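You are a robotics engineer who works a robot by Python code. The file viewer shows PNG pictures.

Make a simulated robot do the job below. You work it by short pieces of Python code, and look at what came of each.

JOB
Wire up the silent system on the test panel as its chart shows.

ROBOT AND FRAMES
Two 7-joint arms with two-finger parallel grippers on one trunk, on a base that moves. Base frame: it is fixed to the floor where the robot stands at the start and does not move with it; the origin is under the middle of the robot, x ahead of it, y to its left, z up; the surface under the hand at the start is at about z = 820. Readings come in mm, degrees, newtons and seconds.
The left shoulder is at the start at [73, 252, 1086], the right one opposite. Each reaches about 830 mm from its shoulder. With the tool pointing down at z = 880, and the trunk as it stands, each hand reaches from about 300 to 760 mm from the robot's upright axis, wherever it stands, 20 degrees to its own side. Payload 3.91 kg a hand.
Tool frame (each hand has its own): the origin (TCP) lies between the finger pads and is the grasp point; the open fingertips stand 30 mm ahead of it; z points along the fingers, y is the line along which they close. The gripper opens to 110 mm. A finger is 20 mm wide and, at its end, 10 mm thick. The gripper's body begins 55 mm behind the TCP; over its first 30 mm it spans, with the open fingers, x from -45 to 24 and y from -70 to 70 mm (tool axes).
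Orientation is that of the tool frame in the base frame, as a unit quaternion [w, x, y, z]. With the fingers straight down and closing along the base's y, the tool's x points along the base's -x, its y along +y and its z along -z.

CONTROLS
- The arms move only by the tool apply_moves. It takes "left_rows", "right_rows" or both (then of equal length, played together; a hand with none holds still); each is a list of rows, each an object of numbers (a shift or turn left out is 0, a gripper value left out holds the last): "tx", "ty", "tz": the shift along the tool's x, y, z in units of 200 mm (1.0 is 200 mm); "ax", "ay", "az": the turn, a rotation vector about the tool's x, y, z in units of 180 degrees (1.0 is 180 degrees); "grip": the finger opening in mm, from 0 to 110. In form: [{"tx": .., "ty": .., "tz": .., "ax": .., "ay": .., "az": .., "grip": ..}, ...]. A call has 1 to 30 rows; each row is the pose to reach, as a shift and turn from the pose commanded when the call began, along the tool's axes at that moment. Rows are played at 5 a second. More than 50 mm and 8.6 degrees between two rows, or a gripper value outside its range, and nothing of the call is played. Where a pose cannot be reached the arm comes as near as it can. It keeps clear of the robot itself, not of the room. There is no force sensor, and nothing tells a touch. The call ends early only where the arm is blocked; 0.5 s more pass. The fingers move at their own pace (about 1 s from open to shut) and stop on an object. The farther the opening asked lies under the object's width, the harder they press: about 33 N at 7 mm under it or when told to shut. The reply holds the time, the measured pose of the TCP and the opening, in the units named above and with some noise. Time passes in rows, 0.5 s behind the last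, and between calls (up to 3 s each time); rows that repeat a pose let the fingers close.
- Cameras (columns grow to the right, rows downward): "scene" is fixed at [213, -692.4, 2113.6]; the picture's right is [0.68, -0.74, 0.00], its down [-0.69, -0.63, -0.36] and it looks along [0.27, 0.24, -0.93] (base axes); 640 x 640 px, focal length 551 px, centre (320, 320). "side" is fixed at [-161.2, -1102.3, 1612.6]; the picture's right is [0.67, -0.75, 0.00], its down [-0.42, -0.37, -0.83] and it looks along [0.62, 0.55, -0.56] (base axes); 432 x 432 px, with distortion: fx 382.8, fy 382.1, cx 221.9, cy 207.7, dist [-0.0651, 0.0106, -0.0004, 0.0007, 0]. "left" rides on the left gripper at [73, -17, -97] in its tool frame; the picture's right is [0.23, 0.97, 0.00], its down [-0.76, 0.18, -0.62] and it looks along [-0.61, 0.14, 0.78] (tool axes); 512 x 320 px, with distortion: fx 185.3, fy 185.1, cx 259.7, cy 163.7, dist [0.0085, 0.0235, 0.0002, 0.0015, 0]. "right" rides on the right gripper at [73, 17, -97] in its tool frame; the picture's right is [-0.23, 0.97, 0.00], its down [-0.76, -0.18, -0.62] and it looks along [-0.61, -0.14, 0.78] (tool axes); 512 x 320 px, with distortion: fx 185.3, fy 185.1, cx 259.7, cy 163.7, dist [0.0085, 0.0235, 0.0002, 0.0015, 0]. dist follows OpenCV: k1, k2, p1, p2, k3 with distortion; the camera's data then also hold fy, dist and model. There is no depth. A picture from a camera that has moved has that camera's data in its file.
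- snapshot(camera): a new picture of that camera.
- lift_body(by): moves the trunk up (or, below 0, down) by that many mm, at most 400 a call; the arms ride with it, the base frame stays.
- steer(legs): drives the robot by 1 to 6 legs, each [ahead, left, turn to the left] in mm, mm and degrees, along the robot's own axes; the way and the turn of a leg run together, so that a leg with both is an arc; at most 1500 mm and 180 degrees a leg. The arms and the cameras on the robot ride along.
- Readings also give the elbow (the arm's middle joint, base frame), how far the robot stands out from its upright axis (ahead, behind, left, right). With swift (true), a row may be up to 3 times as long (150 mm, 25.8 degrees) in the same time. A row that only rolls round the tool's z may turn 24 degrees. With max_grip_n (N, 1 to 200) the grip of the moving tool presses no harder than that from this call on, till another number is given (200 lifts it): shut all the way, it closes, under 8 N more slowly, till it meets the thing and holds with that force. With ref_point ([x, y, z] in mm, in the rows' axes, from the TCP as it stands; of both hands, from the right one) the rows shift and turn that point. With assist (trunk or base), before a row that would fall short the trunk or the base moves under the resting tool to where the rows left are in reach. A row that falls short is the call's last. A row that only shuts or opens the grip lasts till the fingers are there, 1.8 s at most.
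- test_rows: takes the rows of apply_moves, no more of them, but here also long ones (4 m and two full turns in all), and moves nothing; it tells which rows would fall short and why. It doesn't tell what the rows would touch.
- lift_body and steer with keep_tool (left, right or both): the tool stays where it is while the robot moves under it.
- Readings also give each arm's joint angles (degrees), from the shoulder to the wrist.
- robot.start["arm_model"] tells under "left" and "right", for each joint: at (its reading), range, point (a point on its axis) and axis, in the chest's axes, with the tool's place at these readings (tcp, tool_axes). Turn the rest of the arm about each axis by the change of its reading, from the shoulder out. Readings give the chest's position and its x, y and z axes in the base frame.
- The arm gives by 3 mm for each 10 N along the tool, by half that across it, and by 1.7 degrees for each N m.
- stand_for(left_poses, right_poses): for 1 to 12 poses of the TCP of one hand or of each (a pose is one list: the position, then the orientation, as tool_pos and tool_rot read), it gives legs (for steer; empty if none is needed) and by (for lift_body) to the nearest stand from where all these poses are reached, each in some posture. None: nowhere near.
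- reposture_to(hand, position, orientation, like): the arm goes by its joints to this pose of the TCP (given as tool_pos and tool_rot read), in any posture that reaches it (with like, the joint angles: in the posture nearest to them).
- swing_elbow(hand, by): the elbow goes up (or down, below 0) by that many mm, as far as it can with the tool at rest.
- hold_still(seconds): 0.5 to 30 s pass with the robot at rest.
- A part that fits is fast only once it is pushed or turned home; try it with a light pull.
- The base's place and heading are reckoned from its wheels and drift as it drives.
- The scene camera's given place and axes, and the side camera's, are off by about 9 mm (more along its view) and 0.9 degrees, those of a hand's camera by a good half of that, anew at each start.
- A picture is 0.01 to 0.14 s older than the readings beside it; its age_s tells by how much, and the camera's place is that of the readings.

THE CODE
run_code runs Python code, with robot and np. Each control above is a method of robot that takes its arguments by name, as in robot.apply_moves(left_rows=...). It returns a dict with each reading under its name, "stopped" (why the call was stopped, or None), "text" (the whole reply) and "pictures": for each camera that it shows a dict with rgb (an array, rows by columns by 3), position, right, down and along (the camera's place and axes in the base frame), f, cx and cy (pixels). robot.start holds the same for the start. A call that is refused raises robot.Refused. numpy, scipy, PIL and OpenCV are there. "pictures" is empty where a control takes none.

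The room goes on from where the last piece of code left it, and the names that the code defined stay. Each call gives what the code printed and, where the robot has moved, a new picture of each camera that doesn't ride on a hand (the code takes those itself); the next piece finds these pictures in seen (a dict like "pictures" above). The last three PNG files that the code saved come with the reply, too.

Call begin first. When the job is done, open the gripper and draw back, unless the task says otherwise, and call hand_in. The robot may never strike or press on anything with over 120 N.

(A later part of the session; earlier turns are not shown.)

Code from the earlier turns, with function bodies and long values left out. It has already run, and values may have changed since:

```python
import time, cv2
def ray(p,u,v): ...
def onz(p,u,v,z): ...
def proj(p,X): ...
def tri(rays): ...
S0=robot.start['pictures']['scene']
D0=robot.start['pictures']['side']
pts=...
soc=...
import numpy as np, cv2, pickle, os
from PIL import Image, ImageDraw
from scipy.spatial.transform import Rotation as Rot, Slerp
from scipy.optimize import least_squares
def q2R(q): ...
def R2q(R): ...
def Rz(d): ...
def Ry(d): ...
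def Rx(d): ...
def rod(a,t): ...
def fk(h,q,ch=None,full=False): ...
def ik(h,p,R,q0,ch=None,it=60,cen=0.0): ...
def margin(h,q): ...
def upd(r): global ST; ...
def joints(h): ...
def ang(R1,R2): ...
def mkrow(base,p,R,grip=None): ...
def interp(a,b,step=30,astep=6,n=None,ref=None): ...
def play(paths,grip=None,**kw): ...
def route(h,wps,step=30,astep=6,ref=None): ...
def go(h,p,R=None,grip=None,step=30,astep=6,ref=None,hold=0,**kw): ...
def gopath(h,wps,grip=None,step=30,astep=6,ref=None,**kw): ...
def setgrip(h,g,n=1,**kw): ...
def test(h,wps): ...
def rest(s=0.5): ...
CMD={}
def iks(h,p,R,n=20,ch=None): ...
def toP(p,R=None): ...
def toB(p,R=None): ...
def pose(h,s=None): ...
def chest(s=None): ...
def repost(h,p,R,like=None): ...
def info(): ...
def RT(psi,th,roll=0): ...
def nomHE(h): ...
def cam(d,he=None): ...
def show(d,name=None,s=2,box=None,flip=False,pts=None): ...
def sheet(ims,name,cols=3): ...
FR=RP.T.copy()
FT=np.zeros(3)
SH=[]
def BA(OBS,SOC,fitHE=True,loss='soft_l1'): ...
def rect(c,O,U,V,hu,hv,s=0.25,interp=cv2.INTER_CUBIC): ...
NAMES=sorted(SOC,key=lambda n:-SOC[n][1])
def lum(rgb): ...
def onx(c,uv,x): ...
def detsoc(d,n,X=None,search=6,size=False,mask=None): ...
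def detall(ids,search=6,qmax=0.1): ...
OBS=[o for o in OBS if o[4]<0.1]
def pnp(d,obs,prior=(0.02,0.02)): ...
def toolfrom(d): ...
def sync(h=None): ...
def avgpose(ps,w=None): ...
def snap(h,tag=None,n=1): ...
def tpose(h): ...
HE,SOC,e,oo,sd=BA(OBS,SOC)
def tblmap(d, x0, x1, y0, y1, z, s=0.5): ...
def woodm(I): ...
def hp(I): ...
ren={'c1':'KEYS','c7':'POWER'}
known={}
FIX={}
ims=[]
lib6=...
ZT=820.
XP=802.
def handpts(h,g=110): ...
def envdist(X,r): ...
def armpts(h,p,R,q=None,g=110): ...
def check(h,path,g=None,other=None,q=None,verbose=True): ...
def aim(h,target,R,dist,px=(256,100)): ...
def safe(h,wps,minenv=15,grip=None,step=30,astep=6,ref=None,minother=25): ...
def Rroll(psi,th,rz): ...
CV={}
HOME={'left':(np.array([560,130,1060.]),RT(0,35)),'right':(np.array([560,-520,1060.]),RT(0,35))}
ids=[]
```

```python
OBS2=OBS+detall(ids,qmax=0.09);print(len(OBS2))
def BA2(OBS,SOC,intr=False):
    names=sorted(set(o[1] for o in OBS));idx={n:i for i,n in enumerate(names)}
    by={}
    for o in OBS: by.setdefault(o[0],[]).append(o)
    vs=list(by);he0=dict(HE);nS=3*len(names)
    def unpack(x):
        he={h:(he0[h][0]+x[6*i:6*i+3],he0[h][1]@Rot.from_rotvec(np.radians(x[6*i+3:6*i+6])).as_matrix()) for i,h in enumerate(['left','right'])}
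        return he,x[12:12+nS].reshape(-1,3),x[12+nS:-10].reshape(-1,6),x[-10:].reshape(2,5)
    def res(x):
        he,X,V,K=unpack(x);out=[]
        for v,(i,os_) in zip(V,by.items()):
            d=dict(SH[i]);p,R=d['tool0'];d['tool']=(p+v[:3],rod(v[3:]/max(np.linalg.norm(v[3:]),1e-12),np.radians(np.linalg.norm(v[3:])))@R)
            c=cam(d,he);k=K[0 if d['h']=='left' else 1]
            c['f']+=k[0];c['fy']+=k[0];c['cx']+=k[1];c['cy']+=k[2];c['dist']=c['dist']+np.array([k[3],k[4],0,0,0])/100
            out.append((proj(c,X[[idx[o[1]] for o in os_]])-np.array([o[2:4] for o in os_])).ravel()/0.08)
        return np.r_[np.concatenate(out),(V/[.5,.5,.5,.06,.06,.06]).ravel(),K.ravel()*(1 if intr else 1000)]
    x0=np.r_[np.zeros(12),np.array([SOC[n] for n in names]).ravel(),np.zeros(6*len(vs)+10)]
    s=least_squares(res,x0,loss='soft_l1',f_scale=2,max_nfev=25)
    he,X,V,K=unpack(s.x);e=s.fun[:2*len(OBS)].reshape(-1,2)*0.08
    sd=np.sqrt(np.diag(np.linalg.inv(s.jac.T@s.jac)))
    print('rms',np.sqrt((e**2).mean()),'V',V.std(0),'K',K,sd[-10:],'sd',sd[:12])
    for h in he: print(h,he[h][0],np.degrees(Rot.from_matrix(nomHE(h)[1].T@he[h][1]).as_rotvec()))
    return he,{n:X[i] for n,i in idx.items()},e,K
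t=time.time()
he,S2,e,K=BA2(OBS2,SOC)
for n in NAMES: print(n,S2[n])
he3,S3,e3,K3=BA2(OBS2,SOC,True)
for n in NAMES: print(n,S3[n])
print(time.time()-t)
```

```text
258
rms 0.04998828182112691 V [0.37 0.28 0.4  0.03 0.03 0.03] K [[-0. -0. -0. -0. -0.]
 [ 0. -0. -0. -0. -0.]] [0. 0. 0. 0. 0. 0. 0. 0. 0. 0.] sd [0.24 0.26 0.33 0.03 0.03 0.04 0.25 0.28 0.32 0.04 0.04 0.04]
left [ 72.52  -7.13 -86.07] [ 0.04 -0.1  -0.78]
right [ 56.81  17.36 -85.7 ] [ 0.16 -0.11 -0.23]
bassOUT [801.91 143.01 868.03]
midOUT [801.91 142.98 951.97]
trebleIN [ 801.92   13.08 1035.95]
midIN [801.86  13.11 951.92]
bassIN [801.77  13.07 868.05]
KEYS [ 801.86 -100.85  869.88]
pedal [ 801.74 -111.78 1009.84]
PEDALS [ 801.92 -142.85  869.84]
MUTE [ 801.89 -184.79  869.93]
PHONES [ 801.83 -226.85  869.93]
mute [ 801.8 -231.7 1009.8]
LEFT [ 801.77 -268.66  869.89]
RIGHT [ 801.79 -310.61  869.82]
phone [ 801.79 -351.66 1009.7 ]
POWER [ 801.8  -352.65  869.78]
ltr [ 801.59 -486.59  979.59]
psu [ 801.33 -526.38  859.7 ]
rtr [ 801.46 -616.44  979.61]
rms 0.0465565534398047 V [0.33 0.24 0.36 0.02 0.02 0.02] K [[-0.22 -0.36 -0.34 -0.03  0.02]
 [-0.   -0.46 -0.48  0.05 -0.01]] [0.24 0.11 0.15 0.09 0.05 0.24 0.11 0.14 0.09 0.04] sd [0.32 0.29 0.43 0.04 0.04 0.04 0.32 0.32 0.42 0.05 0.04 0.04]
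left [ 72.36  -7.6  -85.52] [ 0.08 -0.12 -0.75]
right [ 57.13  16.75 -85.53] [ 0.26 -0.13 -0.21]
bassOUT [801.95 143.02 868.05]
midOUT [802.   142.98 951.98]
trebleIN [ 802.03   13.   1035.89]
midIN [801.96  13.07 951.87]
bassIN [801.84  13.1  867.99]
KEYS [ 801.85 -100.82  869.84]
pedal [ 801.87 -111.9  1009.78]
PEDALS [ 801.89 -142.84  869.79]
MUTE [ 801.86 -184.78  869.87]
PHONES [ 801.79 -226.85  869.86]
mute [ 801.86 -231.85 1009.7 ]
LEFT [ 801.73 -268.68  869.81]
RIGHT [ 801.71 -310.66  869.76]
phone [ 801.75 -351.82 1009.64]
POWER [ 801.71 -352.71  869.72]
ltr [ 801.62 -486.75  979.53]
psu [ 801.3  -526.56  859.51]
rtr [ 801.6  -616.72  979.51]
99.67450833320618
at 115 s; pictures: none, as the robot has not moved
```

```python
HE=he3;SOC={n:np.array([801.83,v[1],v[2]]) for n,v in S3.items()};KC={'left':K3[0],'right':K3[1]}
lib7=r'''
def cam(d,he=None):
    if d['h'] not in ('left','right'):
        c=dict(d);c.update(FIX[d['h']]);return c
    t,R=(he or HE)[d['h']];p,Rt=d['tool'];Rc=Rt@R;k=KC[d['h']]
    return dict(f=185.3+k[0],fy=185.1+k[0],cx=259.7+k[1],cy=163.7+k[2],dist=np.array([0.0085+k[3]/100,0.0235+k[4]/100,0.0002,0.0015,0]),rgb=d.get('rgb'),position=p+Rt@t,right=Rc[:,0],down=Rc[:,1],along=Rc[:,2])
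PL={'grey':dict(k='box',w=16,h=12,L=28,tw=12,th=8,tl=12),'yellow':dict(k='box',w=18,h=9,L=28,tw=13,th=4.5,tl=9),
'red':dict(k='oct',w=12.5,h=12.5,L=28,tw=6.3,th=6.3,tl=28),'green':dict(k='oct',w=9,h=9,L=28,tw=3.5,th=3.5,tl=14),'black':dict(k='oct',w=10,h=10,L=28,tw=5.5,th=5.5,tl=10)}
PL['white']=PL['red'];PL['blue']=PL['green']
def section(k,w,h):
    if k=='box':return np.array([[1,1],[-1,1],[-1,-1],[1,-1]])*[w/2,h/2]
    n=8;a=(np.arange(n)+.5)*2*np.pi/n;r=(1/np.cos(np.pi/n) if k=='oct' else 1.04)
    return np.stack([np.cos(a)*w/2*r,np.sin(a)*h/2*r],1)
def prism(s0,a0,s1,a1):
    A=np.c_[np.full(len(s0),a0),s0];B=np.c_[np.full(len(s1),a1),s1];n=len(A)
    return [A[::-1],B]+[np.array([A[i],A[(i+1)%n],B[(i+1)%n],B[i]]) for i in range(n)]
def plugparts(m):
    sb=section(m['k'],m['w'],m['h']);rr=m.get('rr',6.4);L=m['L']
    P=[(-L-6,prism(section('cyl',rr*.8,rr*.8),-L-12,section('cyl',rr,rr),-L)),(-L/2,prism(sb,-L,sb,0))]
    if m['k']=='box':
        st=section('box',m['tw'],m['th']);P.append((m['tl']/2,prism(st,0,st,m['tl'])))
    else:
        st=section('cyl',m['tw'],m['th']);e=m['tw']*.3
        P+=[(m['tl']/2,prism(st,0,st,m['tl']-e)),(m['tl'],prism(st,m['tl']-e,st*.5,m['tl']))]
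    return P
def RPL(psi,pitch=0,roll=0): return Rz(psi)@Ry(-pitch)@Rx(roll)
class View:
    def __init__(s,d,m,T,pad=5,mask=None,bg=None,ss=3,amin=None):
        s.d=d;s.c=c=cam(d);s.ss=ss;s.bg=bg
        V=np.vstack([f for _,fs in plugparts(m) for f in fs]);uv=proj(c,T[0]+V@T[1].T);H,W=c['rgb'].shape[:2]
        u0,v0=np.maximum(np.floor(uv.min(0)).astype(int)-pad-3,0);u1,v1=np.minimum(np.ceil(uv.max(0)).astype(int)+pad+3,[W-1,H-1]);s.box=(u0,v0,u1+1,v1+1)
        U,Vv=np.meshgrid((np.arange((u1-u0+1)*ss)+.5)/ss-.5+u0,(np.arange((v1-v0+1)*ss)+.5)/ss-.5+v0)
        K=np.array([[c['f'],0,c['cx']],[0,c.get('fy',c['f']),c['cy']],[0,0,1.]])
        n=cv2.undistortPointsIter(np.stack([U.ravel(),Vv.ravel()],1).reshape(-1,1,2),K,np.array(c.get('dist',np.zeros(5)),float),None,None,(3,20,1e-8))[:,0]*c['f']*ss
        s.x=n[:,0].reshape(U.shape).astype(np.float32);s.y=n[:,1].reshape(U.shape).astype(np.float32)
        s.I=c['rgb'][v0:v1+1,u0:u1+1].astype(np.float32);s.Rc=np.stack([c['right'],c['down'],c['along']],1)
        s.sig={'left':0.6,'right':0.95}.get(d['h'],0.7)
        s.mask=np.ones(s.I.shape[:2],bool) if mask is None else mask[v0:v1+1,u0:u1+1].copy()
        s.setwin(m,T,pad)
    def poly(s,X):
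        C=(X-s.c['position'])@s.Rc;P=C[:,:2]/C[:,2:]*s.c['f']*s.ss
        E=np.roll(P,-1,0)-P;ar=np.sum(P[:,0]*E[:,1]-P[:,1]*E[:,0])
        if ar>=0:return None
        E=E/np.maximum(np.linalg.norm(E,axis=1),1e-9)[:,None];a=None
        for p,e in zip(P.astype(np.float32),E.astype(np.float32)):
            t=np.clip((s.x-p[0])*e[1]-(s.y-p[1])*e[0]+.5,0,1)
            a=t if a is None else np.minimum(a,t)
        return a
    def layers(s,m,T):
        P=plugparts(m);ac=(s.c['position']-T[0])@T[1][:,0];cuts=[-m['L'],0,m['tl']-m['tw']*.3][:len(P)-1]
        k0=int(np.sum(np.array(cuts)<ac));order=sorted(range(len(P)),key=lambda k:abs(k-k0))
        rem=np.ones_like(s.x);out={}
        for k in order:
            cs={}
            for j,f in enumerate(P[k][1]):
                a=s.poly(T[0]+f@T[1].T)
                if a is not None:cs[(k,j)]=a
            if not cs:continue
            tot=sum(cs.values());nr=1/np.maximum(tot,1)
            for kk,a in cs.items():out[kk]=a*nr*rem
            rem=rem*(1-np.minimum(tot,1))
        return out,1-rem
    def down(s,a,sig):
        h,w=s.I.shape[:2];return cv2.resize(cv2.GaussianBlur(a,(0,0),sig*s.ss),(w,h),interpolation=cv2.INTER_AREA)
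    def setwin(s,m,T,pad):
        L,al=s.layers(m,T);a=s.down(al,0.3)>.3
        s.w=(cv2.dilate(a.astype(np.uint8),cv2.getStructuringElement(cv2.MORPH_ELLIPSE,(2*pad+1,2*pad+1)))>0)&s.mask
    def res(s,m,T,extra=0,ret=False):
        L,al=s.layers(m,T);sig=np.hypot(s.sig,extra);w=s.w
        I=cv2.GaussianBlur(s.I,(0,0),extra) if extra else s.I
        a=s.down(al,sig);yy,xx=np.mgrid[-1:1:a.shape[0]*1j,-1:1:a.shape[1]*1j];sh=cv2.GaussianBlur(a,(0,0),3)
        keys=list(L);parts=sorted(set(min(k[0],2) for k in keys))
        Fc=[s.down(L[k],sig) for k in keys];Pc=[sum(f for f,k in zip(Fc,keys) if min(k[0],2)==p) for p in parts]
        cols=Fc+Pc+[(1-a),(1-a)*xx,(1-a)*yy,(1-a)*sh];lam=[s.lam]*len(Fc)+[1e-3]*(len(Pc)+1)+[.05]*3
        if s.bg is not None:
            u0,v0,u1,v1=s.box;B=lum(s.bg[v0:v1,u0:u1].astype(np.float32))/100
            cols.append((1-a)*(cv2.GaussianBlur(B,(0,0),extra) if extra else B));lam.append(1e-3)
        M=np.stack([c[w] for c in cols],1).astype(float);Y=I[w].astype(float)
        k=np.linalg.solve(M.T@M+np.diag(lam),M.T@Y);e=M@k-Y
        if ret:
            out=s.I.copy();out[w]=M@k;return out,np.sqrt((e**2).mean())
        return (e@YCC).ravel()
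    lam=0.5
YCC=np.array([[.299,.587,.114],[-.169*.8,-.331*.8,.5*.8],[.5*.8,-.419*.8,-.081*.8]]).T
def gn(f,x0,steps,it=8,fs=1.5):
    x=np.array(x0,float);steps=np.array(steps,float);cost=lambda r:np.sum(np.sqrt(1+(r/fs)**2))
    r=f(x)
    for k in range(it):
        J=np.stack([(f(x+np.eye(len(x))[i]*steps[i])-f(x-np.eye(len(x))[i]*steps[i]))/2 for i in range(len(x))],1)
        w=1/np.sqrt(1+(r/fs)**2);H=J.T@(J*w[:,None]);dx=-np.linalg.solve(H+1e-6*np.eye(len(x)),J.T@(w*r))*steps
        best=None
        for t in (1,2,4,.4):
            if t==.4 and best is not None:break
            rn=f(x+t*dx)
            if cost(rn)<cost(r if best is None else best[1]):best=(t,rn)
        if best is None:break
        x=x+best[0]*dx;r=best[1]
        if np.abs(best[0]*dx/steps).max()<0.15:break
    return x,np.sqrt(np.diag(np.linalg.inv(H+1e-6*np.eye(len(x)))))*steps
def overlay(v,m,T,size=420,both=True):
    u0,v0,u1,v1=v.box;s=size/max(u1-u0,v1-v0);im=show(v.d,s=s,box=v.box);raw=im.copy();dr=ImageDraw.Draw(im)
    for _,fs in plugparts(m)[1:]:
        for f in fs:
            X=T[0]+f@T[1].T;n=np.cross(X[1]-X[0],X[2]-X[1])
            if n@(v.c['position']-X[0])>0 and (m['k']=='box' or len(f)>4):
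                q=(proj(v.c,X)+.5-[u0,v0])*s;dr.line([tuple(t) for t in q]+[tuple(q[0])],fill=(255,0,255),width=1)
    q=(proj(v.c,T[0]+np.array([[-40,0,0],[m['tl'],0,0]])@T[1].T)+.5-[u0,v0])*s;dr.line([tuple(t) for t in q],fill=(0,255,255),width=1)
    fl=lambda i:i.rotate(180) if v.d['h'] in('left','right') else i
    return [fl(raw),fl(im)] if both else [fl(im)]
def fittable(d,col,x,y,psi,mask=None,coarse=True,roll=0):
    m=PL[col];z=ZT+m['h']/2
    def T(p):
        R=RPL(p[2],0,roll);return (np.array([p[0],p[1],z])+R[:,0]*m['L']/2,R)
    p=np.array([x,y,psi],float)
    for extra,pad in ([(2.5,9),(1.2,6)] if coarse else [])+[(0,4)]:
        v=View(d,m,T(p),pad,mask=mask);v.lam=20 if extra else .5
        p,sd=gn(lambda q:v.res(m,T(q),extra)/8,p,[.2,.2,.5],it=6)
    return p,T(p),v,v.res(m,T(p),0,True)[1]
'''
open('lib7.py','w').write(lib7);exec(lib7)
ims=[];t=time.time()
for i,col,x,y,psi in [(16,'grey',509.6,286,90),(18,'grey',508,-96,-90),(16,'yellow',631.6,207,90),(18,'red',555.7,-124.5,-90),(19,'grey',608.8,-413.4,100),(19,'green',709.2,-437,-90),(18,'green',699,-64,90),(20,'white',401,105,90)]:
    p,T,v,rms=fittable(SH[i],col,x,y,psi);print(col,p,round(rms,1),time.time()-t);ims+=overlay(v,PL[col],T,380)
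sheet(ims,'a.png',4)
```

```text
grey [510.57 279.68  89.54] 15.5 2.6923391819000244
grey [506.84 -93.05 -90.47] 13.6 4.865220069885254
yellow [632.56 205.91  89.72] 11.5 6.630941152572632
red [ 553.96 -123.24  -90.58] 9.2 10.381640911102295
grey [ 605.86 -412.86  100.85] 8.4 11.593796014785767
green [ 707.68 -435.27  -88.41] 5.6 14.160730600357056
green [698.52 -62.54  92.89] 9.2 17.971440076828003
white [403.39 101.48  88.94] 14.7 21.695914030075073
at 115 s; pictures: a.png
```

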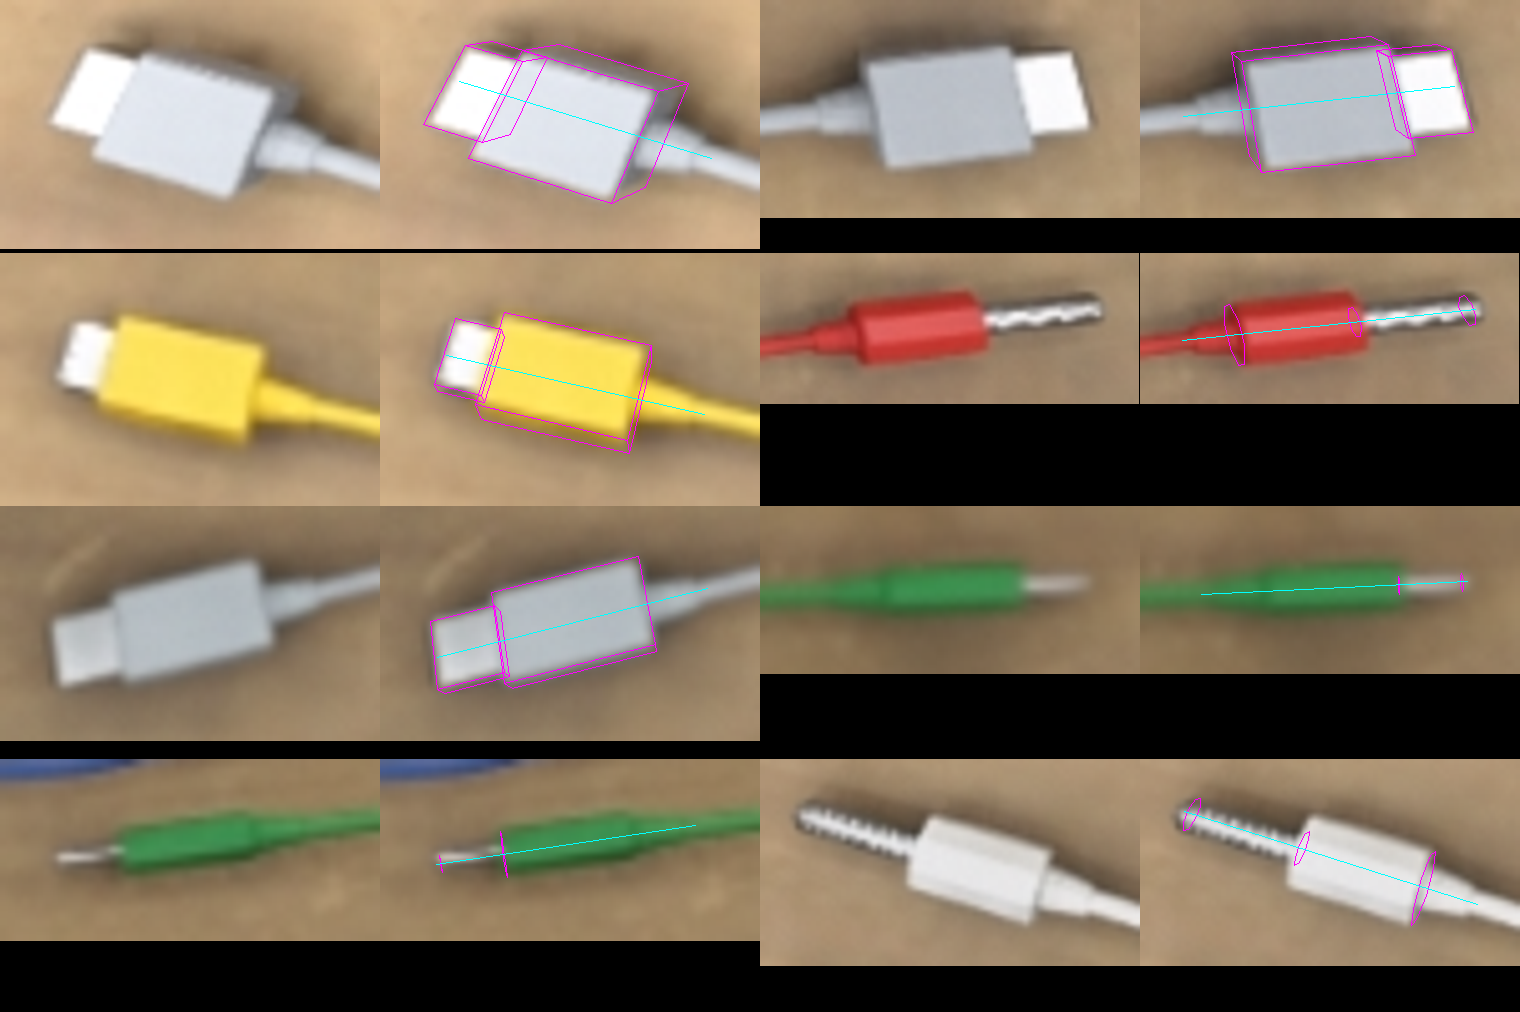

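```python
lib8=r'''
TH=25.;AG=-21.5
def grasp(xy,psi,up=0,th=TH,ag=AG):
    R=RT(psi,th);u=np.array([np.cos(np.radians(psi)),np.sin(np.radians(psi)),0])
    corner=np.array([xy[0],xy[1],ZT+up])+u*(ag+14)
    return corner-R@np.array([10,0,30.]),R
def socobs(d,search=3,qmax=0.09,names=None,mask=None):
    out=[]
    for n in (names or SOC):
        r=detsoc(d,n,search=search,mask=mask)
        if r and r['q']<qmax and r['k'][2]<-50: out.append((d['i'],n,r['uv'][0],r['uv'][1],r['q']))
    return out
def refine(d,search=3,sp=.6,sr=.07,names=None,obs=None,qmax=0.09):
    d['tool']=d['tool0'];obs=obs if obs is not None else socobs(d,search,qmax,names);d['obs']=obs
    if not obs:d['corr']=None;return None
    X=np.array([SOC[o[1]] for o in obs]);uv=np.array([o[2:4] for o in obs]);p,R=d['tool0']
    mk=lambda x:(p+x[:3],Rot.from_rotvec(np.radians(x[3:])).as_matrix()@R)
    def res(x):
        dd=dict(d);dd['tool']=mk(x);return np.r_[(proj(cam(dd),X)-uv).ravel()/.08,x[:3]/sp,x[3:]/sr]
    s=least_squares(res,np.zeros(6),loss='soft_l1',f_scale=2);d['tool']=mk(s.x);d['corr']=s.x;d['rms']=np.sqrt((s.fun[:-6]**2).mean())*.08
    return s.x
def reloc(search=10,ds=None):
    global FR,FT
    ds=ds or [snap('left'),snap('right')]
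    ob=[socobs(d,search) for d in ds];n=sum(len(o) for o in ob)
    if n<3: print('reloc: too few',n);return
    b=ST['robot x, y, heading'];c0=toP([b[0],b[1],0])
    def mk(x):
        Q=Rz(x[2]);return Q,c0+[x[0],x[1],0]-Q@c0
    def res(x):
        Q,t=mk(x);out=[]
        for k,(d,o) in enumerate(zip(ds,ob)):
            if not o:continue
            y=x[3+6*k:9+6*k];p,R=d['tool0'];dd=dict(d);dd['tool']=(Q@p+t+y[:3],Rot.from_rotvec(np.radians(y[3:])).as_matrix()@Q@R)
            out.append((proj(cam(dd),[SOC[a[1]] for a in o])-np.array([a[2:4] for a in o])).ravel()/.08)
        return np.r_[np.concatenate(out),x[:3]/[20,20,2],(x[3:].reshape(-1,6)/[.5,.5,.5,.06,.06,.06]).ravel()]
    s=least_squares(res,np.zeros(3+6*len(ds)),loss='soft_l1',f_scale=2);Q,t=mk(s.x)
    FR=Q@FR;FT=Q@FT+t
    for h in CMD:CMD[h]=(Q@CMD[h][0]+t,Q@CMD[h][1])
    print('reloc',[len(o) for o in ob],s.x[:3],'rms %.2f'%(np.sqrt((s.fun[:2*n]**2).mean())*.08),'views',s.x[3:].reshape(-1,6)[:,:3].ravel())
def basepos():
    b=ST['robot x, y, heading'];return toP([b[0],b[1],0])[:2],b[2]+np.degrees(np.arctan2(FR[1,0],FR[0,0]))
def drive(x,y,hd=0,**kw):
    p,a=basepos();v=Rz(-a)@np.array([x-p[0],y-p[1],0]);turn=hd-a if abs(hd-a)>1.5 else 0
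    r=upd(robot.steer(legs=[[float(v[0]),float(v[1]),float(turn)]],**kw))
    if r['stopped']:print('steer',r['stopped'])
    rest(0.5);sync();print('base',*basepos())
'''
open('lib8.py','w').write(lib8);exec(lib8)
reloc(4)
drive(85,-250)
reloc();info()
gl=grasp((698.5,-62.5),92.5,70);gr=grasp((707.7,-435.3),-88.4,70)
check('left',route('left',[gl]),g=30);check('right',route('right',[gr]),g=30,other=gl)
print(test('left',[gl,grasp((698.5,-62.5),92.5,0)])['text'],test('right',[gr,grasp((707.7,-435.3),-88.4,0)])['text'])
```

```text
reloc [9, 10] [ 0.27 -0.33  0.04] rms 0.03 views [-0.05 -0.18  0.2   0.05  0.18  0.47]
base [  87.47 -251.28] -0.058823266428682075
reloc [12, 5] [-0.4  -0.34  0.  ] rms 0.03 views [ 0.01 -0.41 -0.31 -0.01  0.41 -0.36]
left [ 596.98   28.07 1057.7 ] err [ 0.38  0.48 -1.21] 0.1 g 110.0 q [122.5  61.9 -73.3 124.8  71.6 -89.   61.5] elb [ 335.85  283.59 1127.9 ]
right [ 597.56 -620.15 1058.6 ] err [-0.15  0.25  0.34] 0.1 g 110.0 q [119.2  74.8 -70.3 120.5  75.4 -82.   45.1] elb [ 267.62 -815.45 1115.9 ]
base [  87.07 -251.62] -14.6 chest [ 137.23 -249.87 1118.8 ] trunk [-373.0, 141.0] t 117.4
check left env 29 other 342 margin 1 ikerr 0.0 [ 112.   15.  -80.   66.   64. -114.  138.]
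check right env 22 other 38 margin 2 ikerr 0.0 [ 111.   14.  -78.   65.   61. -113.  133.]
every row is in reach every row is in reach
at 117 s; pictures: scene, side
```

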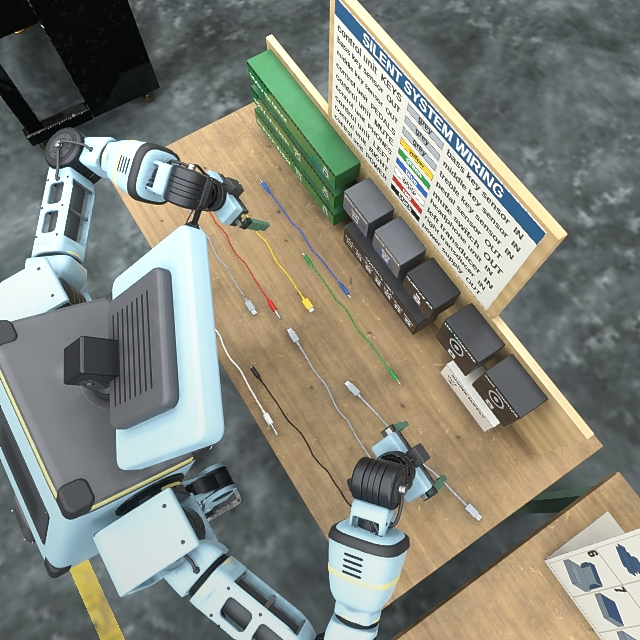

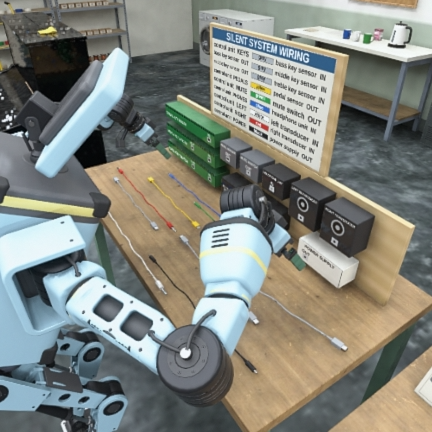

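```python
safe('left',[gl],grip=26);safe('right',[gr],grip=26);rest();info()
dl=snap('left');dr=snap('right')
ims=[]
for d,g in [(dl,(698.5,-62.5,92.5)),(dr,(707.7,-435.3,-88.4))]:
    print(d['tool'][0]-d['cmd'][0],refine(d),len(d['obs']))
    p,T,v,rms=fittable(d,'green',*g);print(p,rms);ims+=overlay(v,PL['green'],T,380)
sheet(ims,'a.png',4)
sheet([show(dl,s=2,flip=True),show(dr,s=2,flip=True)],'b.png',1)
```

```text
left [697.85 -73.66 920.1 ] err [-1.13 -0.05 -1.32] 0.46 g 26.0 q [ 119.4   15.8  -94.3   66.1   76.8 -106.1  140.7] elb [ 483.71   65.64 1110.5 ]
right [ 707.63 -423.61  920.9 ] err [ 0.24  0.58 -0.52] 0.26 g 25.4 q [ 117.7   14.6  -91.2   64.2   72.5 -106.3  135.6] elb [ 485.16 -557.25 1105.8 ]
base [  87.09 -251.72] -14.6 chest [ 136.36 -250.09 1121.4 ] trunk [-373.0, 141.0] t 125.1
[-1.   -0.24 -0.17] None 0
[699.59 -73.52  90.44] 12.981431658932904
[ 0.32  0.75 -0.56] None 0
[ 708.39 -436.34  -88.95] 9.940394396861011
at 125 s; pictures: scene, side, a.png, b.png
```

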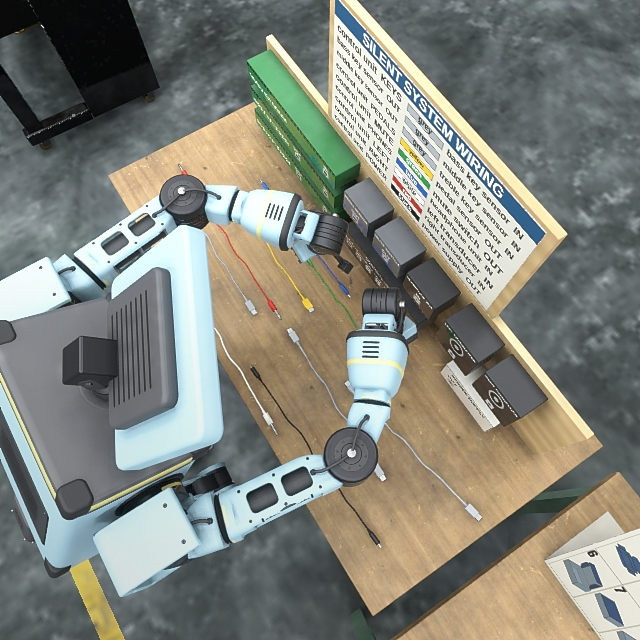

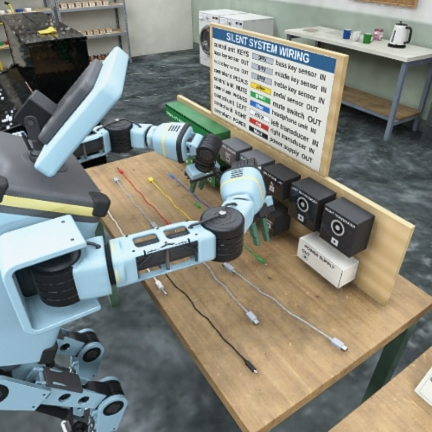

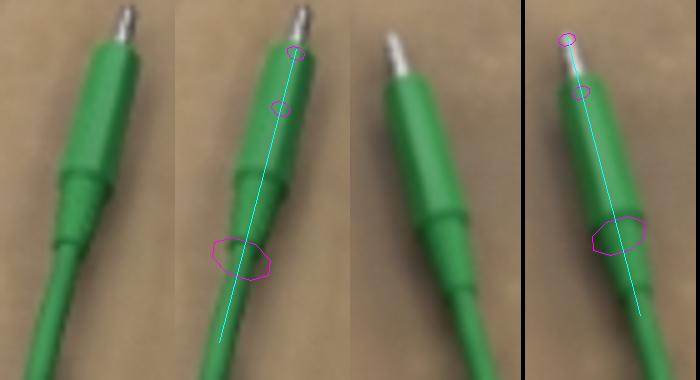

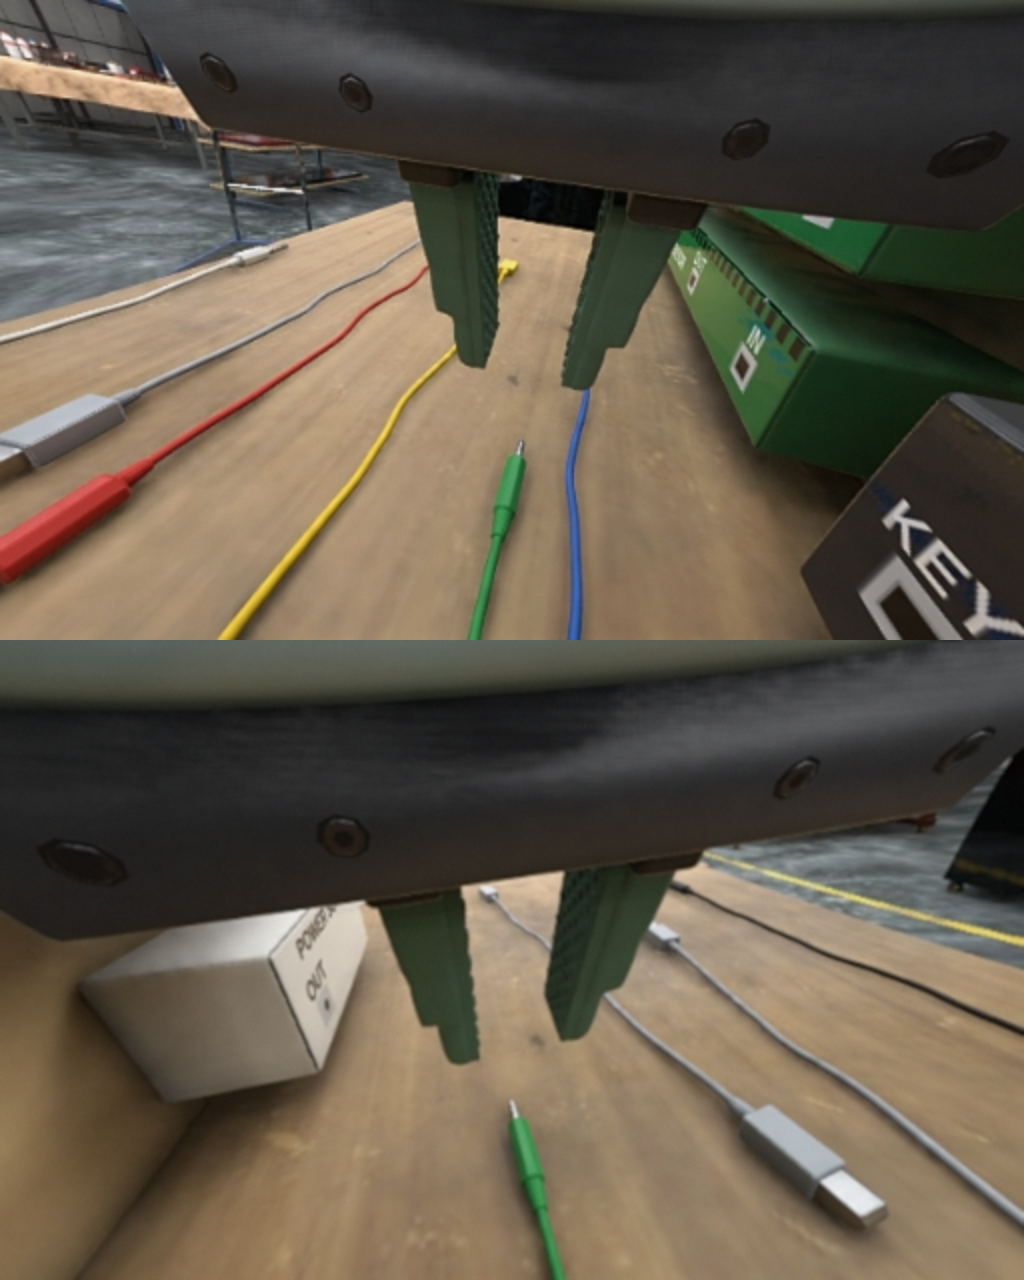

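```python
lib9=r'''
def section(k,w,h):
    if k=='box':return np.array([[1,1],[-1,1],[-1,-1],[1,-1]])*[w/2,h/2]
    n=6 if k=='hex' else 8;a=(np.arange(n)+(0 if k=='hex' else .5))*2*np.pi/n;r=(1.04 if k=='cyl' else 1/np.cos(np.pi/n))
    return np.stack([np.cos(a)*w/2*r,np.sin(a)*h/2*r],1)
def plugparts(m):
    sb=section(m['k'],m['w'],m['h']);rr=m.get('rr',6.8);r2=m.get('r2',4.8);L=m['L'];rl=m.get('rl',12);cd=m.get('cd',3.8)
    P=[(0,prism(section('cyl',cd,cd),-L-rl-14,section('cyl',cd,cd),-L-rl)),(0,prism(section('cyl',r2,r2),-L-rl,section('cyl',rr,rr),-L)),(0,prism(sb,-L,sb,0))]
    if m['k']=='box':
        st=section('box',m['tw'],m['th']);P.append((1,prism(st,0,st,m['tl'])))
    else:
        st=section('cyl',m['tw'],m['tw']);e=m['tw']*.3
        P+=[(1,prism(st,0,st,m['tl']-e)),(1,prism(st,m['tl']-e,st*.5,m['tl']))]
    return P
def _layers(s,m,T):
    P=plugparts(m);ac=(s.c['position']-T[0])@T[1][:,0];cuts=[-m['L']-m.get('rl',12),-m['L'],0,m['tl']-m['tw']*.3][:len(P)-1]
    k0=int(np.sum(np.array(cuts)<ac));order=sorted(range(len(P)),key=lambda k:abs(k-k0))
    rem=np.ones_like(s.x);out={}
    for k in order:
        cs={}
        for j,f in enumerate(P[k][1]):
            if k==0 and j<2: 
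                if j==1:continue
            a=s.poly(T[0]+f@T[1].T)
            if a is not None:cs[(k,j)]=a
        if not cs:continue
        tot=sum(cs.values());nr=1/np.maximum(tot,1)
        for kk,a in cs.items():out[kk]=a*nr*rem
        rem=rem*(1-np.minimum(tot,1))
    return out,1-rem
def _setwin(s,m,T,pad):
    L,al=s.layers(m,T);a=s.down(sum(v for k,v in L.items() if k[0]>=s.kmin),0.3)>.3
    s.w=(cv2.dilate(a.astype(np.uint8),cv2.getStructuringElement(cv2.MORPH_ELLIPSE,(2*pad+1,2*pad+1)))>0)&s.mask
def _res(s,m,T,extra=0,ret=False):
    L,al=s.layers(m,T);sig=np.hypot(s.sig,extra);w=s.w
    I=cv2.GaussianBlur(s.I,(0,0),extra) if extra else s.I
    a=s.down(al,sig);yy,xx=np.mgrid[-1:1:a.shape[0]*1j,-1:1:a.shape[1]*1j];sh=cv2.GaussianBlur(a,(0,0),3.5)
    keys=list(L);tip=np.array([k[0]>=3 for k in keys])
    F=np.stack([s.down(L[k],sig)[w] for k in keys],1).astype(float)
    B=[(1-a),(1-a)*xx,(1-a)*yy,(1-a)*sh];lb=[1e-3,.05,.05,.05]
    if s.bg is not None:
        u0,v0,u1,v1=s.box;G=lum(s.bg[v0:v1,u0:u1].astype(np.float32))/100
        B.append((1-a)*(cv2.GaussianBlur(G,(0,0),extra) if extra else G));lb.append(1e-3)
    M=np.c_[F,F[:,~tip].sum(1),F[:,tip].sum(1),np.stack([b[w] for b in B],1)];Y=I[w].astype(float)@YCC
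    MM=M.T@M;lamY=np.r_[np.full(len(keys),s.lam),1e-3,1e-3,lb];lamC=np.r_[np.where(tip,1e4,s.lam*2),1e-3,1e4,lb]
    fit=np.c_[M@np.linalg.solve(MM+np.diag(lamY),M.T@Y[:,0]),M@np.linalg.solve(MM+np.diag(lamC),M.T@Y[:,1:])];e=fit-Y
    if ret:
        out=s.I.copy();out[w]=fit@np.linalg.inv(YCC);return out,np.sqrt((e**2).sum(1).mean())
    return e.ravel()
View.layers=_layers;View.setwin=_setwin;View.res=_res;View.kmin=1
def overlay(v,m,T,size=420,both=True):
    u0,v0,u1,v1=v.box;s=size/max(u1-u0,v1-v0);im=show(v.d,s=s,box=v.box);raw=im.copy();dr=ImageDraw.Draw(im)
    for k,(_,fs) in enumerate(plugparts(m)):
        if k<2:continue
        for f in fs:
            X=T[0]+f@T[1].T;n=np.cross(X[1]-X[0],X[2]-X[1])
            if n@(v.c['position']-X[0])>0 and (m['k']=='box' or len(f)>4 or k==2):
                q=(proj(v.c,X)+.5-[u0,v0])*s;dr.line([tuple(t) for t in q]+[tuple(q[0])],fill=(255,0,255),width=1)
    q=(proj(v.c,T[0]+np.array([[0,0,0],[m['tl'],0,0]])@T[1].T)+.5-[u0,v0])*s;dr.line([tuple(t) for t in q],fill=(0,255,255),width=1)
    fl=lambda i:i.rotate(180) if v.d['h'] in('left','right') else i
    return [fl(raw),fl(im)] if both else [fl(im)]
def Ttab(m,p,roll=0):
    R=RPL(p[2],0,roll);return (np.array([p[0],p[1],ZT+m['h']/2])+R[:,0]*14,R)
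def fittable(d,col,x,y,psi,mask=None,coarse=True,roll=0,m=None):
    m=m or PL[col];T=lambda p:Ttab(m,p,roll)
    p=np.array([x,y,psi],float)
    for extra,pad in ([(2.5,9),(1.2,6)] if coarse else [])+[(0,4)]:
        v=View(d,m,T(p),pad,mask=mask);v.lam=20 if extra else .5
        p,sd=gn(lambda q:v.res(m,T(q),extra)/8,p,[.2,.2,.5],it=6)
    return p,T(p),v,v.res(m,T(p),0,True)[1]
def fitdims(col,items,keys,m=None):
    m=dict(m or PL[col]);m.setdefault('rr',6.8);m.setdefault('r2',4.8);m.setdefault('rl',12);m.setdefault('cd',3.8)
    fs=[fittable(d,col,*g,m=m) for d,g in items];ps=[f[0] for f in fs];vs=[f[2] for f in fs]
    def mk(x):
        mm=dict(m);mm.update(zip(keys,x))
        if mm['k']!='box':mm['h']=mm['w'];mm['th']=mm['tw']
        return mm
    x=np.array([m[k] for k in keys],float)
    for it in range(3):
        f=lambda z:np.concatenate([v.res(mk(z),Ttab(mk(z),p))/8 for v,p in zip(vs,ps)])
        x,sd=gn(f,x,[.2]*len(x),it=2)
        ps=[gn(lambda q:v.res(mk(x),Ttab(mk(x),q))/8,p,[.2,.2,.5],it=2)[0] for v,p in zip(vs,ps)]
    mm=mk(x);print(col,mm['k'],dict(zip(keys,np.round(x,2).tolist())),[round(v.res(mm,Ttab(mm,p),0,True)[1],1) for v,p in zip(vs,ps)],np.round(ps,1).tolist())
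    return mm,[im for v,p in zip(vs,ps) for im in overlay(v,mm,Ttab(mm,p),380)]
'''
open('lib9.py','w').write(lib9);exec(lib9)
t=time.time();ims=[]
it=[(dl,(699,-62.5,91)),(dr,(708,-435.3,-88.6)),(SH[18],(698.5,-62.5,92))]
for k in ['oct','hex']:
    m,im=fitdims('green',it,['L','w','tl','rl','rr','r2','cd'],dict(PL['green'],k=k,L=25));ims+=im
print(time.time()-t);sheet(ims,'a.png',6)
```

```text
green oct {'L': 26.54, 'w': 9.28, 'tl': 14.06, 'rl': 10.47, 'rr': 8.35, 'r2': 5.52, 'cd': 4.4} [np.float64(6.9), np.float64(6.9), np.float64(7.6)] [[699.4, -63.1, 91.9], [708.5, -436.0, -89.2], [698.9, -61.9, 91.0]]
green hex {'L': 25.56, 'w': 9.09, 'tl': 13.98, 'rl': 11.59, 'rr': 10.08, 'r2': 5.65, 'cd': 4.53} [np.float64(8.2), np.float64(7.8), np.float64(8.4)] [[698.7, -62.9, 93.2], [707.9, -436.3, -90.5], [697.2, -62.4, 90.9]]
64.48737931251526
at 125 s; pictures: none, as the robot has not moved
```

View /workdir/runs/start0/a.png

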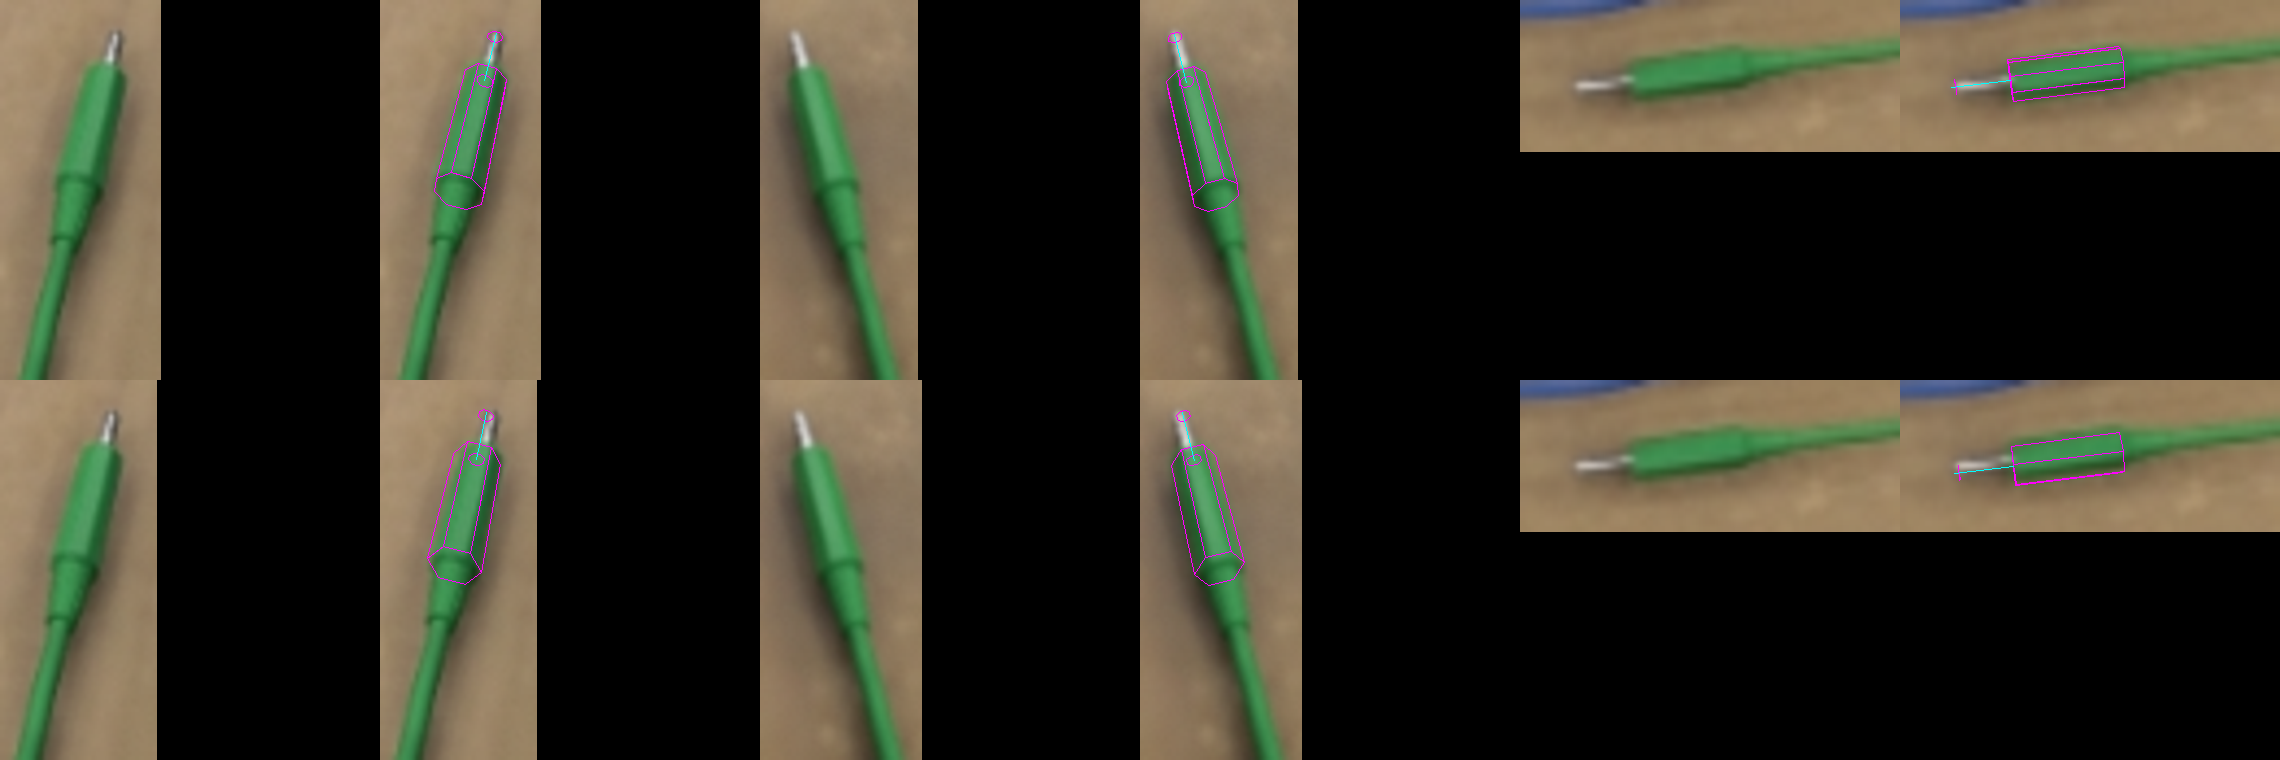

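```python
PL['green']=PL['blue']=dict(k='oct',w=9,h=9,L=26,tw=3.5,th=3.5,tl=14,rl=11,rr=7.8,r2=5.4,cd=4.2)
G={'left':(699.3,-63.0,91),'right':(708.4,-436,-89)}
def both(fn,grip=None,step=30,astep=6,hold=0):
    P={h:fn(h) for h in ['left','right']};P={h:(w if isinstance(w,list) else [w]) for h,w in P.items() if w is not None}
    n=max(len(route(h,w,step,astep)) for h,w in P.items())
    paths={h:(interp(CMD[h],w[0],n=n) if len(w)==1 else route(h,w,step,astep)) for h,w in P.items()}
    return play({h:v+[v[-1]]*hold for h,v in paths.items()},grip)
LOG=[]
for up in [20,6,4,2,1,0,-1,-2]:
    both(lambda h:grasp(G[h][:2],G[h][2],up),step=15,hold=1)
    s=''
    for h in G:
        d=snap(h);LOG.append(d);p,R=d['tool'];f=d['fk'];k=np.array([10,0,30.])
        s+=' | %s corner z avg %.2f fk %.2f  err '%(h,(p+R@k)[2]-ZT,(f[0]+f[1]@k)[2]-ZT)+str(p-d['cmd'][0])
    print(up,s)
both(lambda h:grasp(G[h][:2],G[h][2],1))
sheet([show(d,s=3,flip=True,box=(190,70,330,230)) for d in [LOG[0],LOG[2],LOG[-2],LOG[1],LOG[3],LOG[-1]]],'a.png',3)
```

```text
20  | left corner z avg 19.14 fk 19.14  err [-0.25  0.78 -0.86] | right corner z avg 19.44 fk 19.19  err [ 0.53  0.17 -0.55]
6  | left corner z avg 6.64 fk 6.83  err [-0.61  1.22  0.64] | right corner z avg 5.32 fk 5.69  err [ 0.12  1.13 -0.67]
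4  | left corner z avg 4.21 fk 3.85  err [-0.08 -0.67  0.22] | right corner z avg 4.09 fk 4.57  err [-0.04  0.76  0.1 ]
2  | left corner z avg 2.12 fk 2.34  err [-0.36 -0.4   0.13] | right corner z avg 1.62 fk 2.58  err [-0.35  0.11 -0.37]
1  | left corner z avg 0.74 fk 0.49  err [-0.11 -0.02 -0.25] | right corner z avg 0.55 fk 1.22  err [ 0.79  0.23 -0.44]
0  | left corner z avg 0.74 fk 0.81  err [-0.13 -0.03  0.74] | right corner z avg 0.44 fk 0.59  err [0.16 0.49 0.44]
-1  | left corner z avg 0.51 fk 0.12  err [-0.47 -0.06  1.51] | right corner z avg 0.31 fk 0.28  err [-0.34  0.57  1.31]
-2  | left corner z avg 0.57 fk 0.28  err [-0.43 -0.43  2.56] | right corner z avg 0.30 fk 0.29  err [-0.38  0.65  2.3 ]
at 131 s; pictures: scene, side, a.png
```

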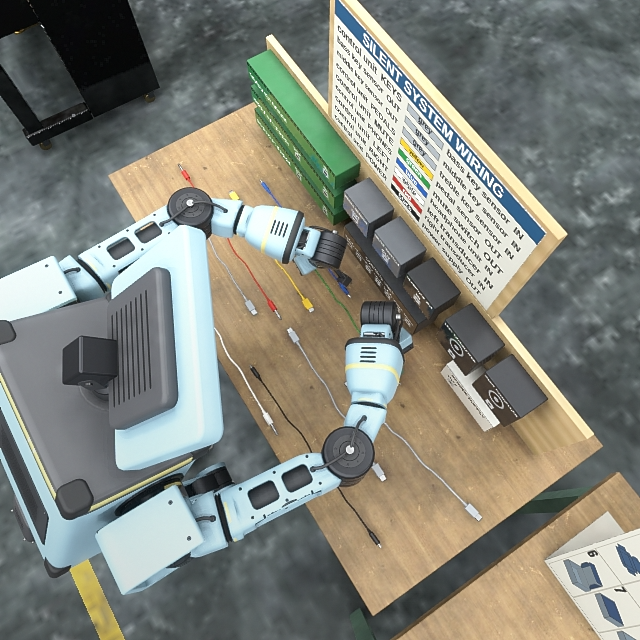

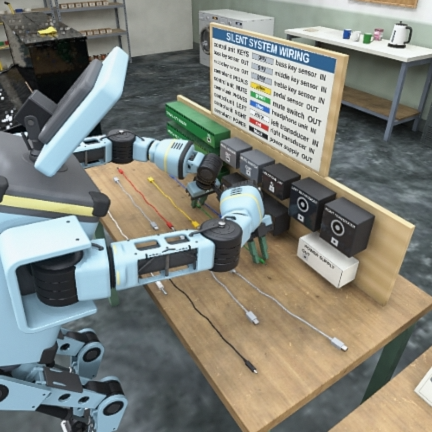

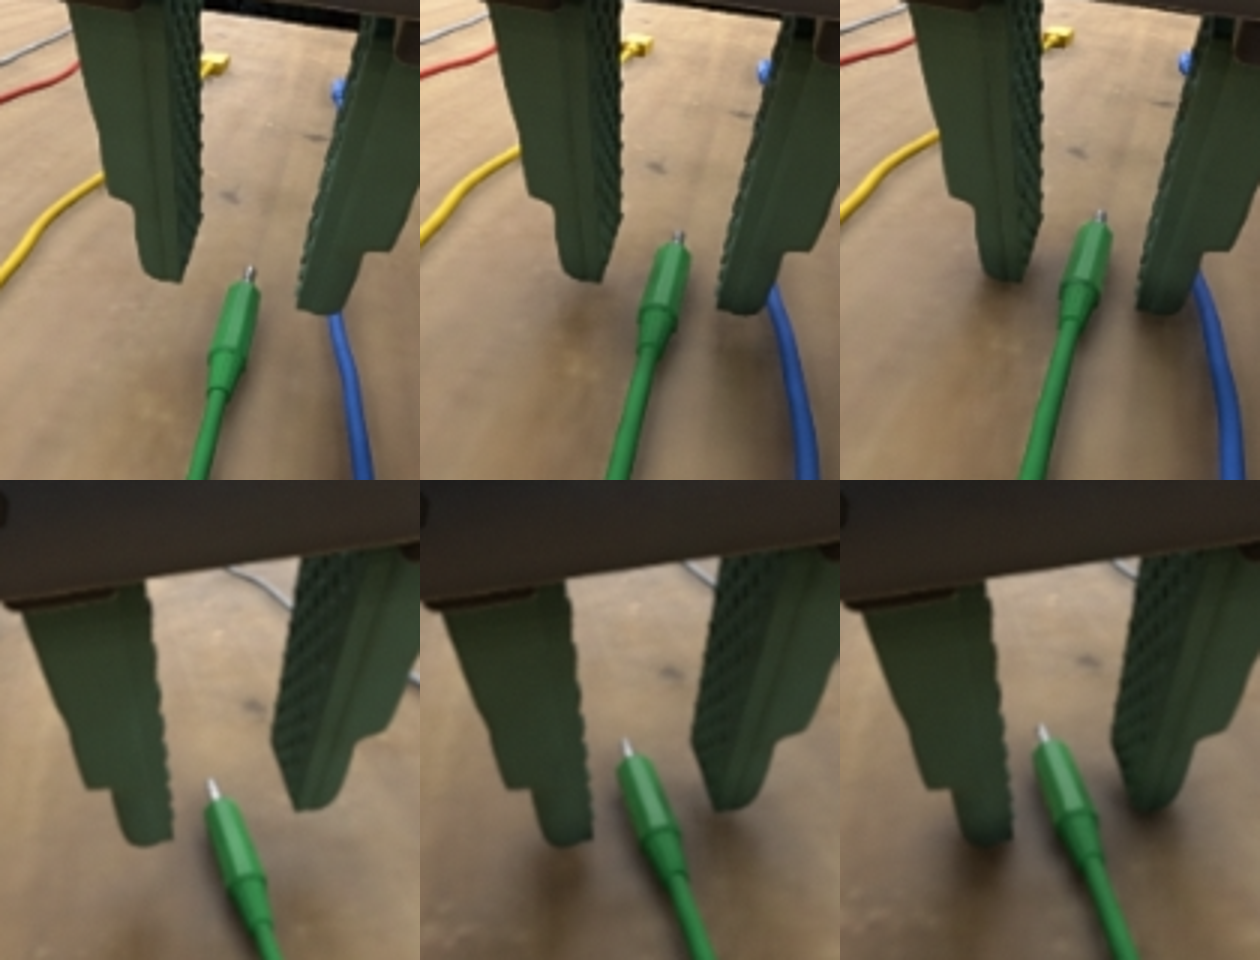

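```python
both(lambda h:grasp(G[h][:2],G[h][2],0.7))
both(lambda h:CMD[h],grip=0,hold=4)
A=[snap(h) for h in G];print([d['grip'] for d in A])
both(lambda h:(CMD[h][0]+[0,(-6 if h=='left' else 6),50],CMD[h][1]),step=15,hold=2)
B=[snap(h) for h in G];print([d['grip'] for d in B])
sheet([show(d,s=4,flip=True,box=(205,70,325,190)) for d in A+B],'a.png',2)
```

```text
[8.2, 8.0]
[8.2, 8.0]
at 134 s; pictures: scene, side, a.png
```

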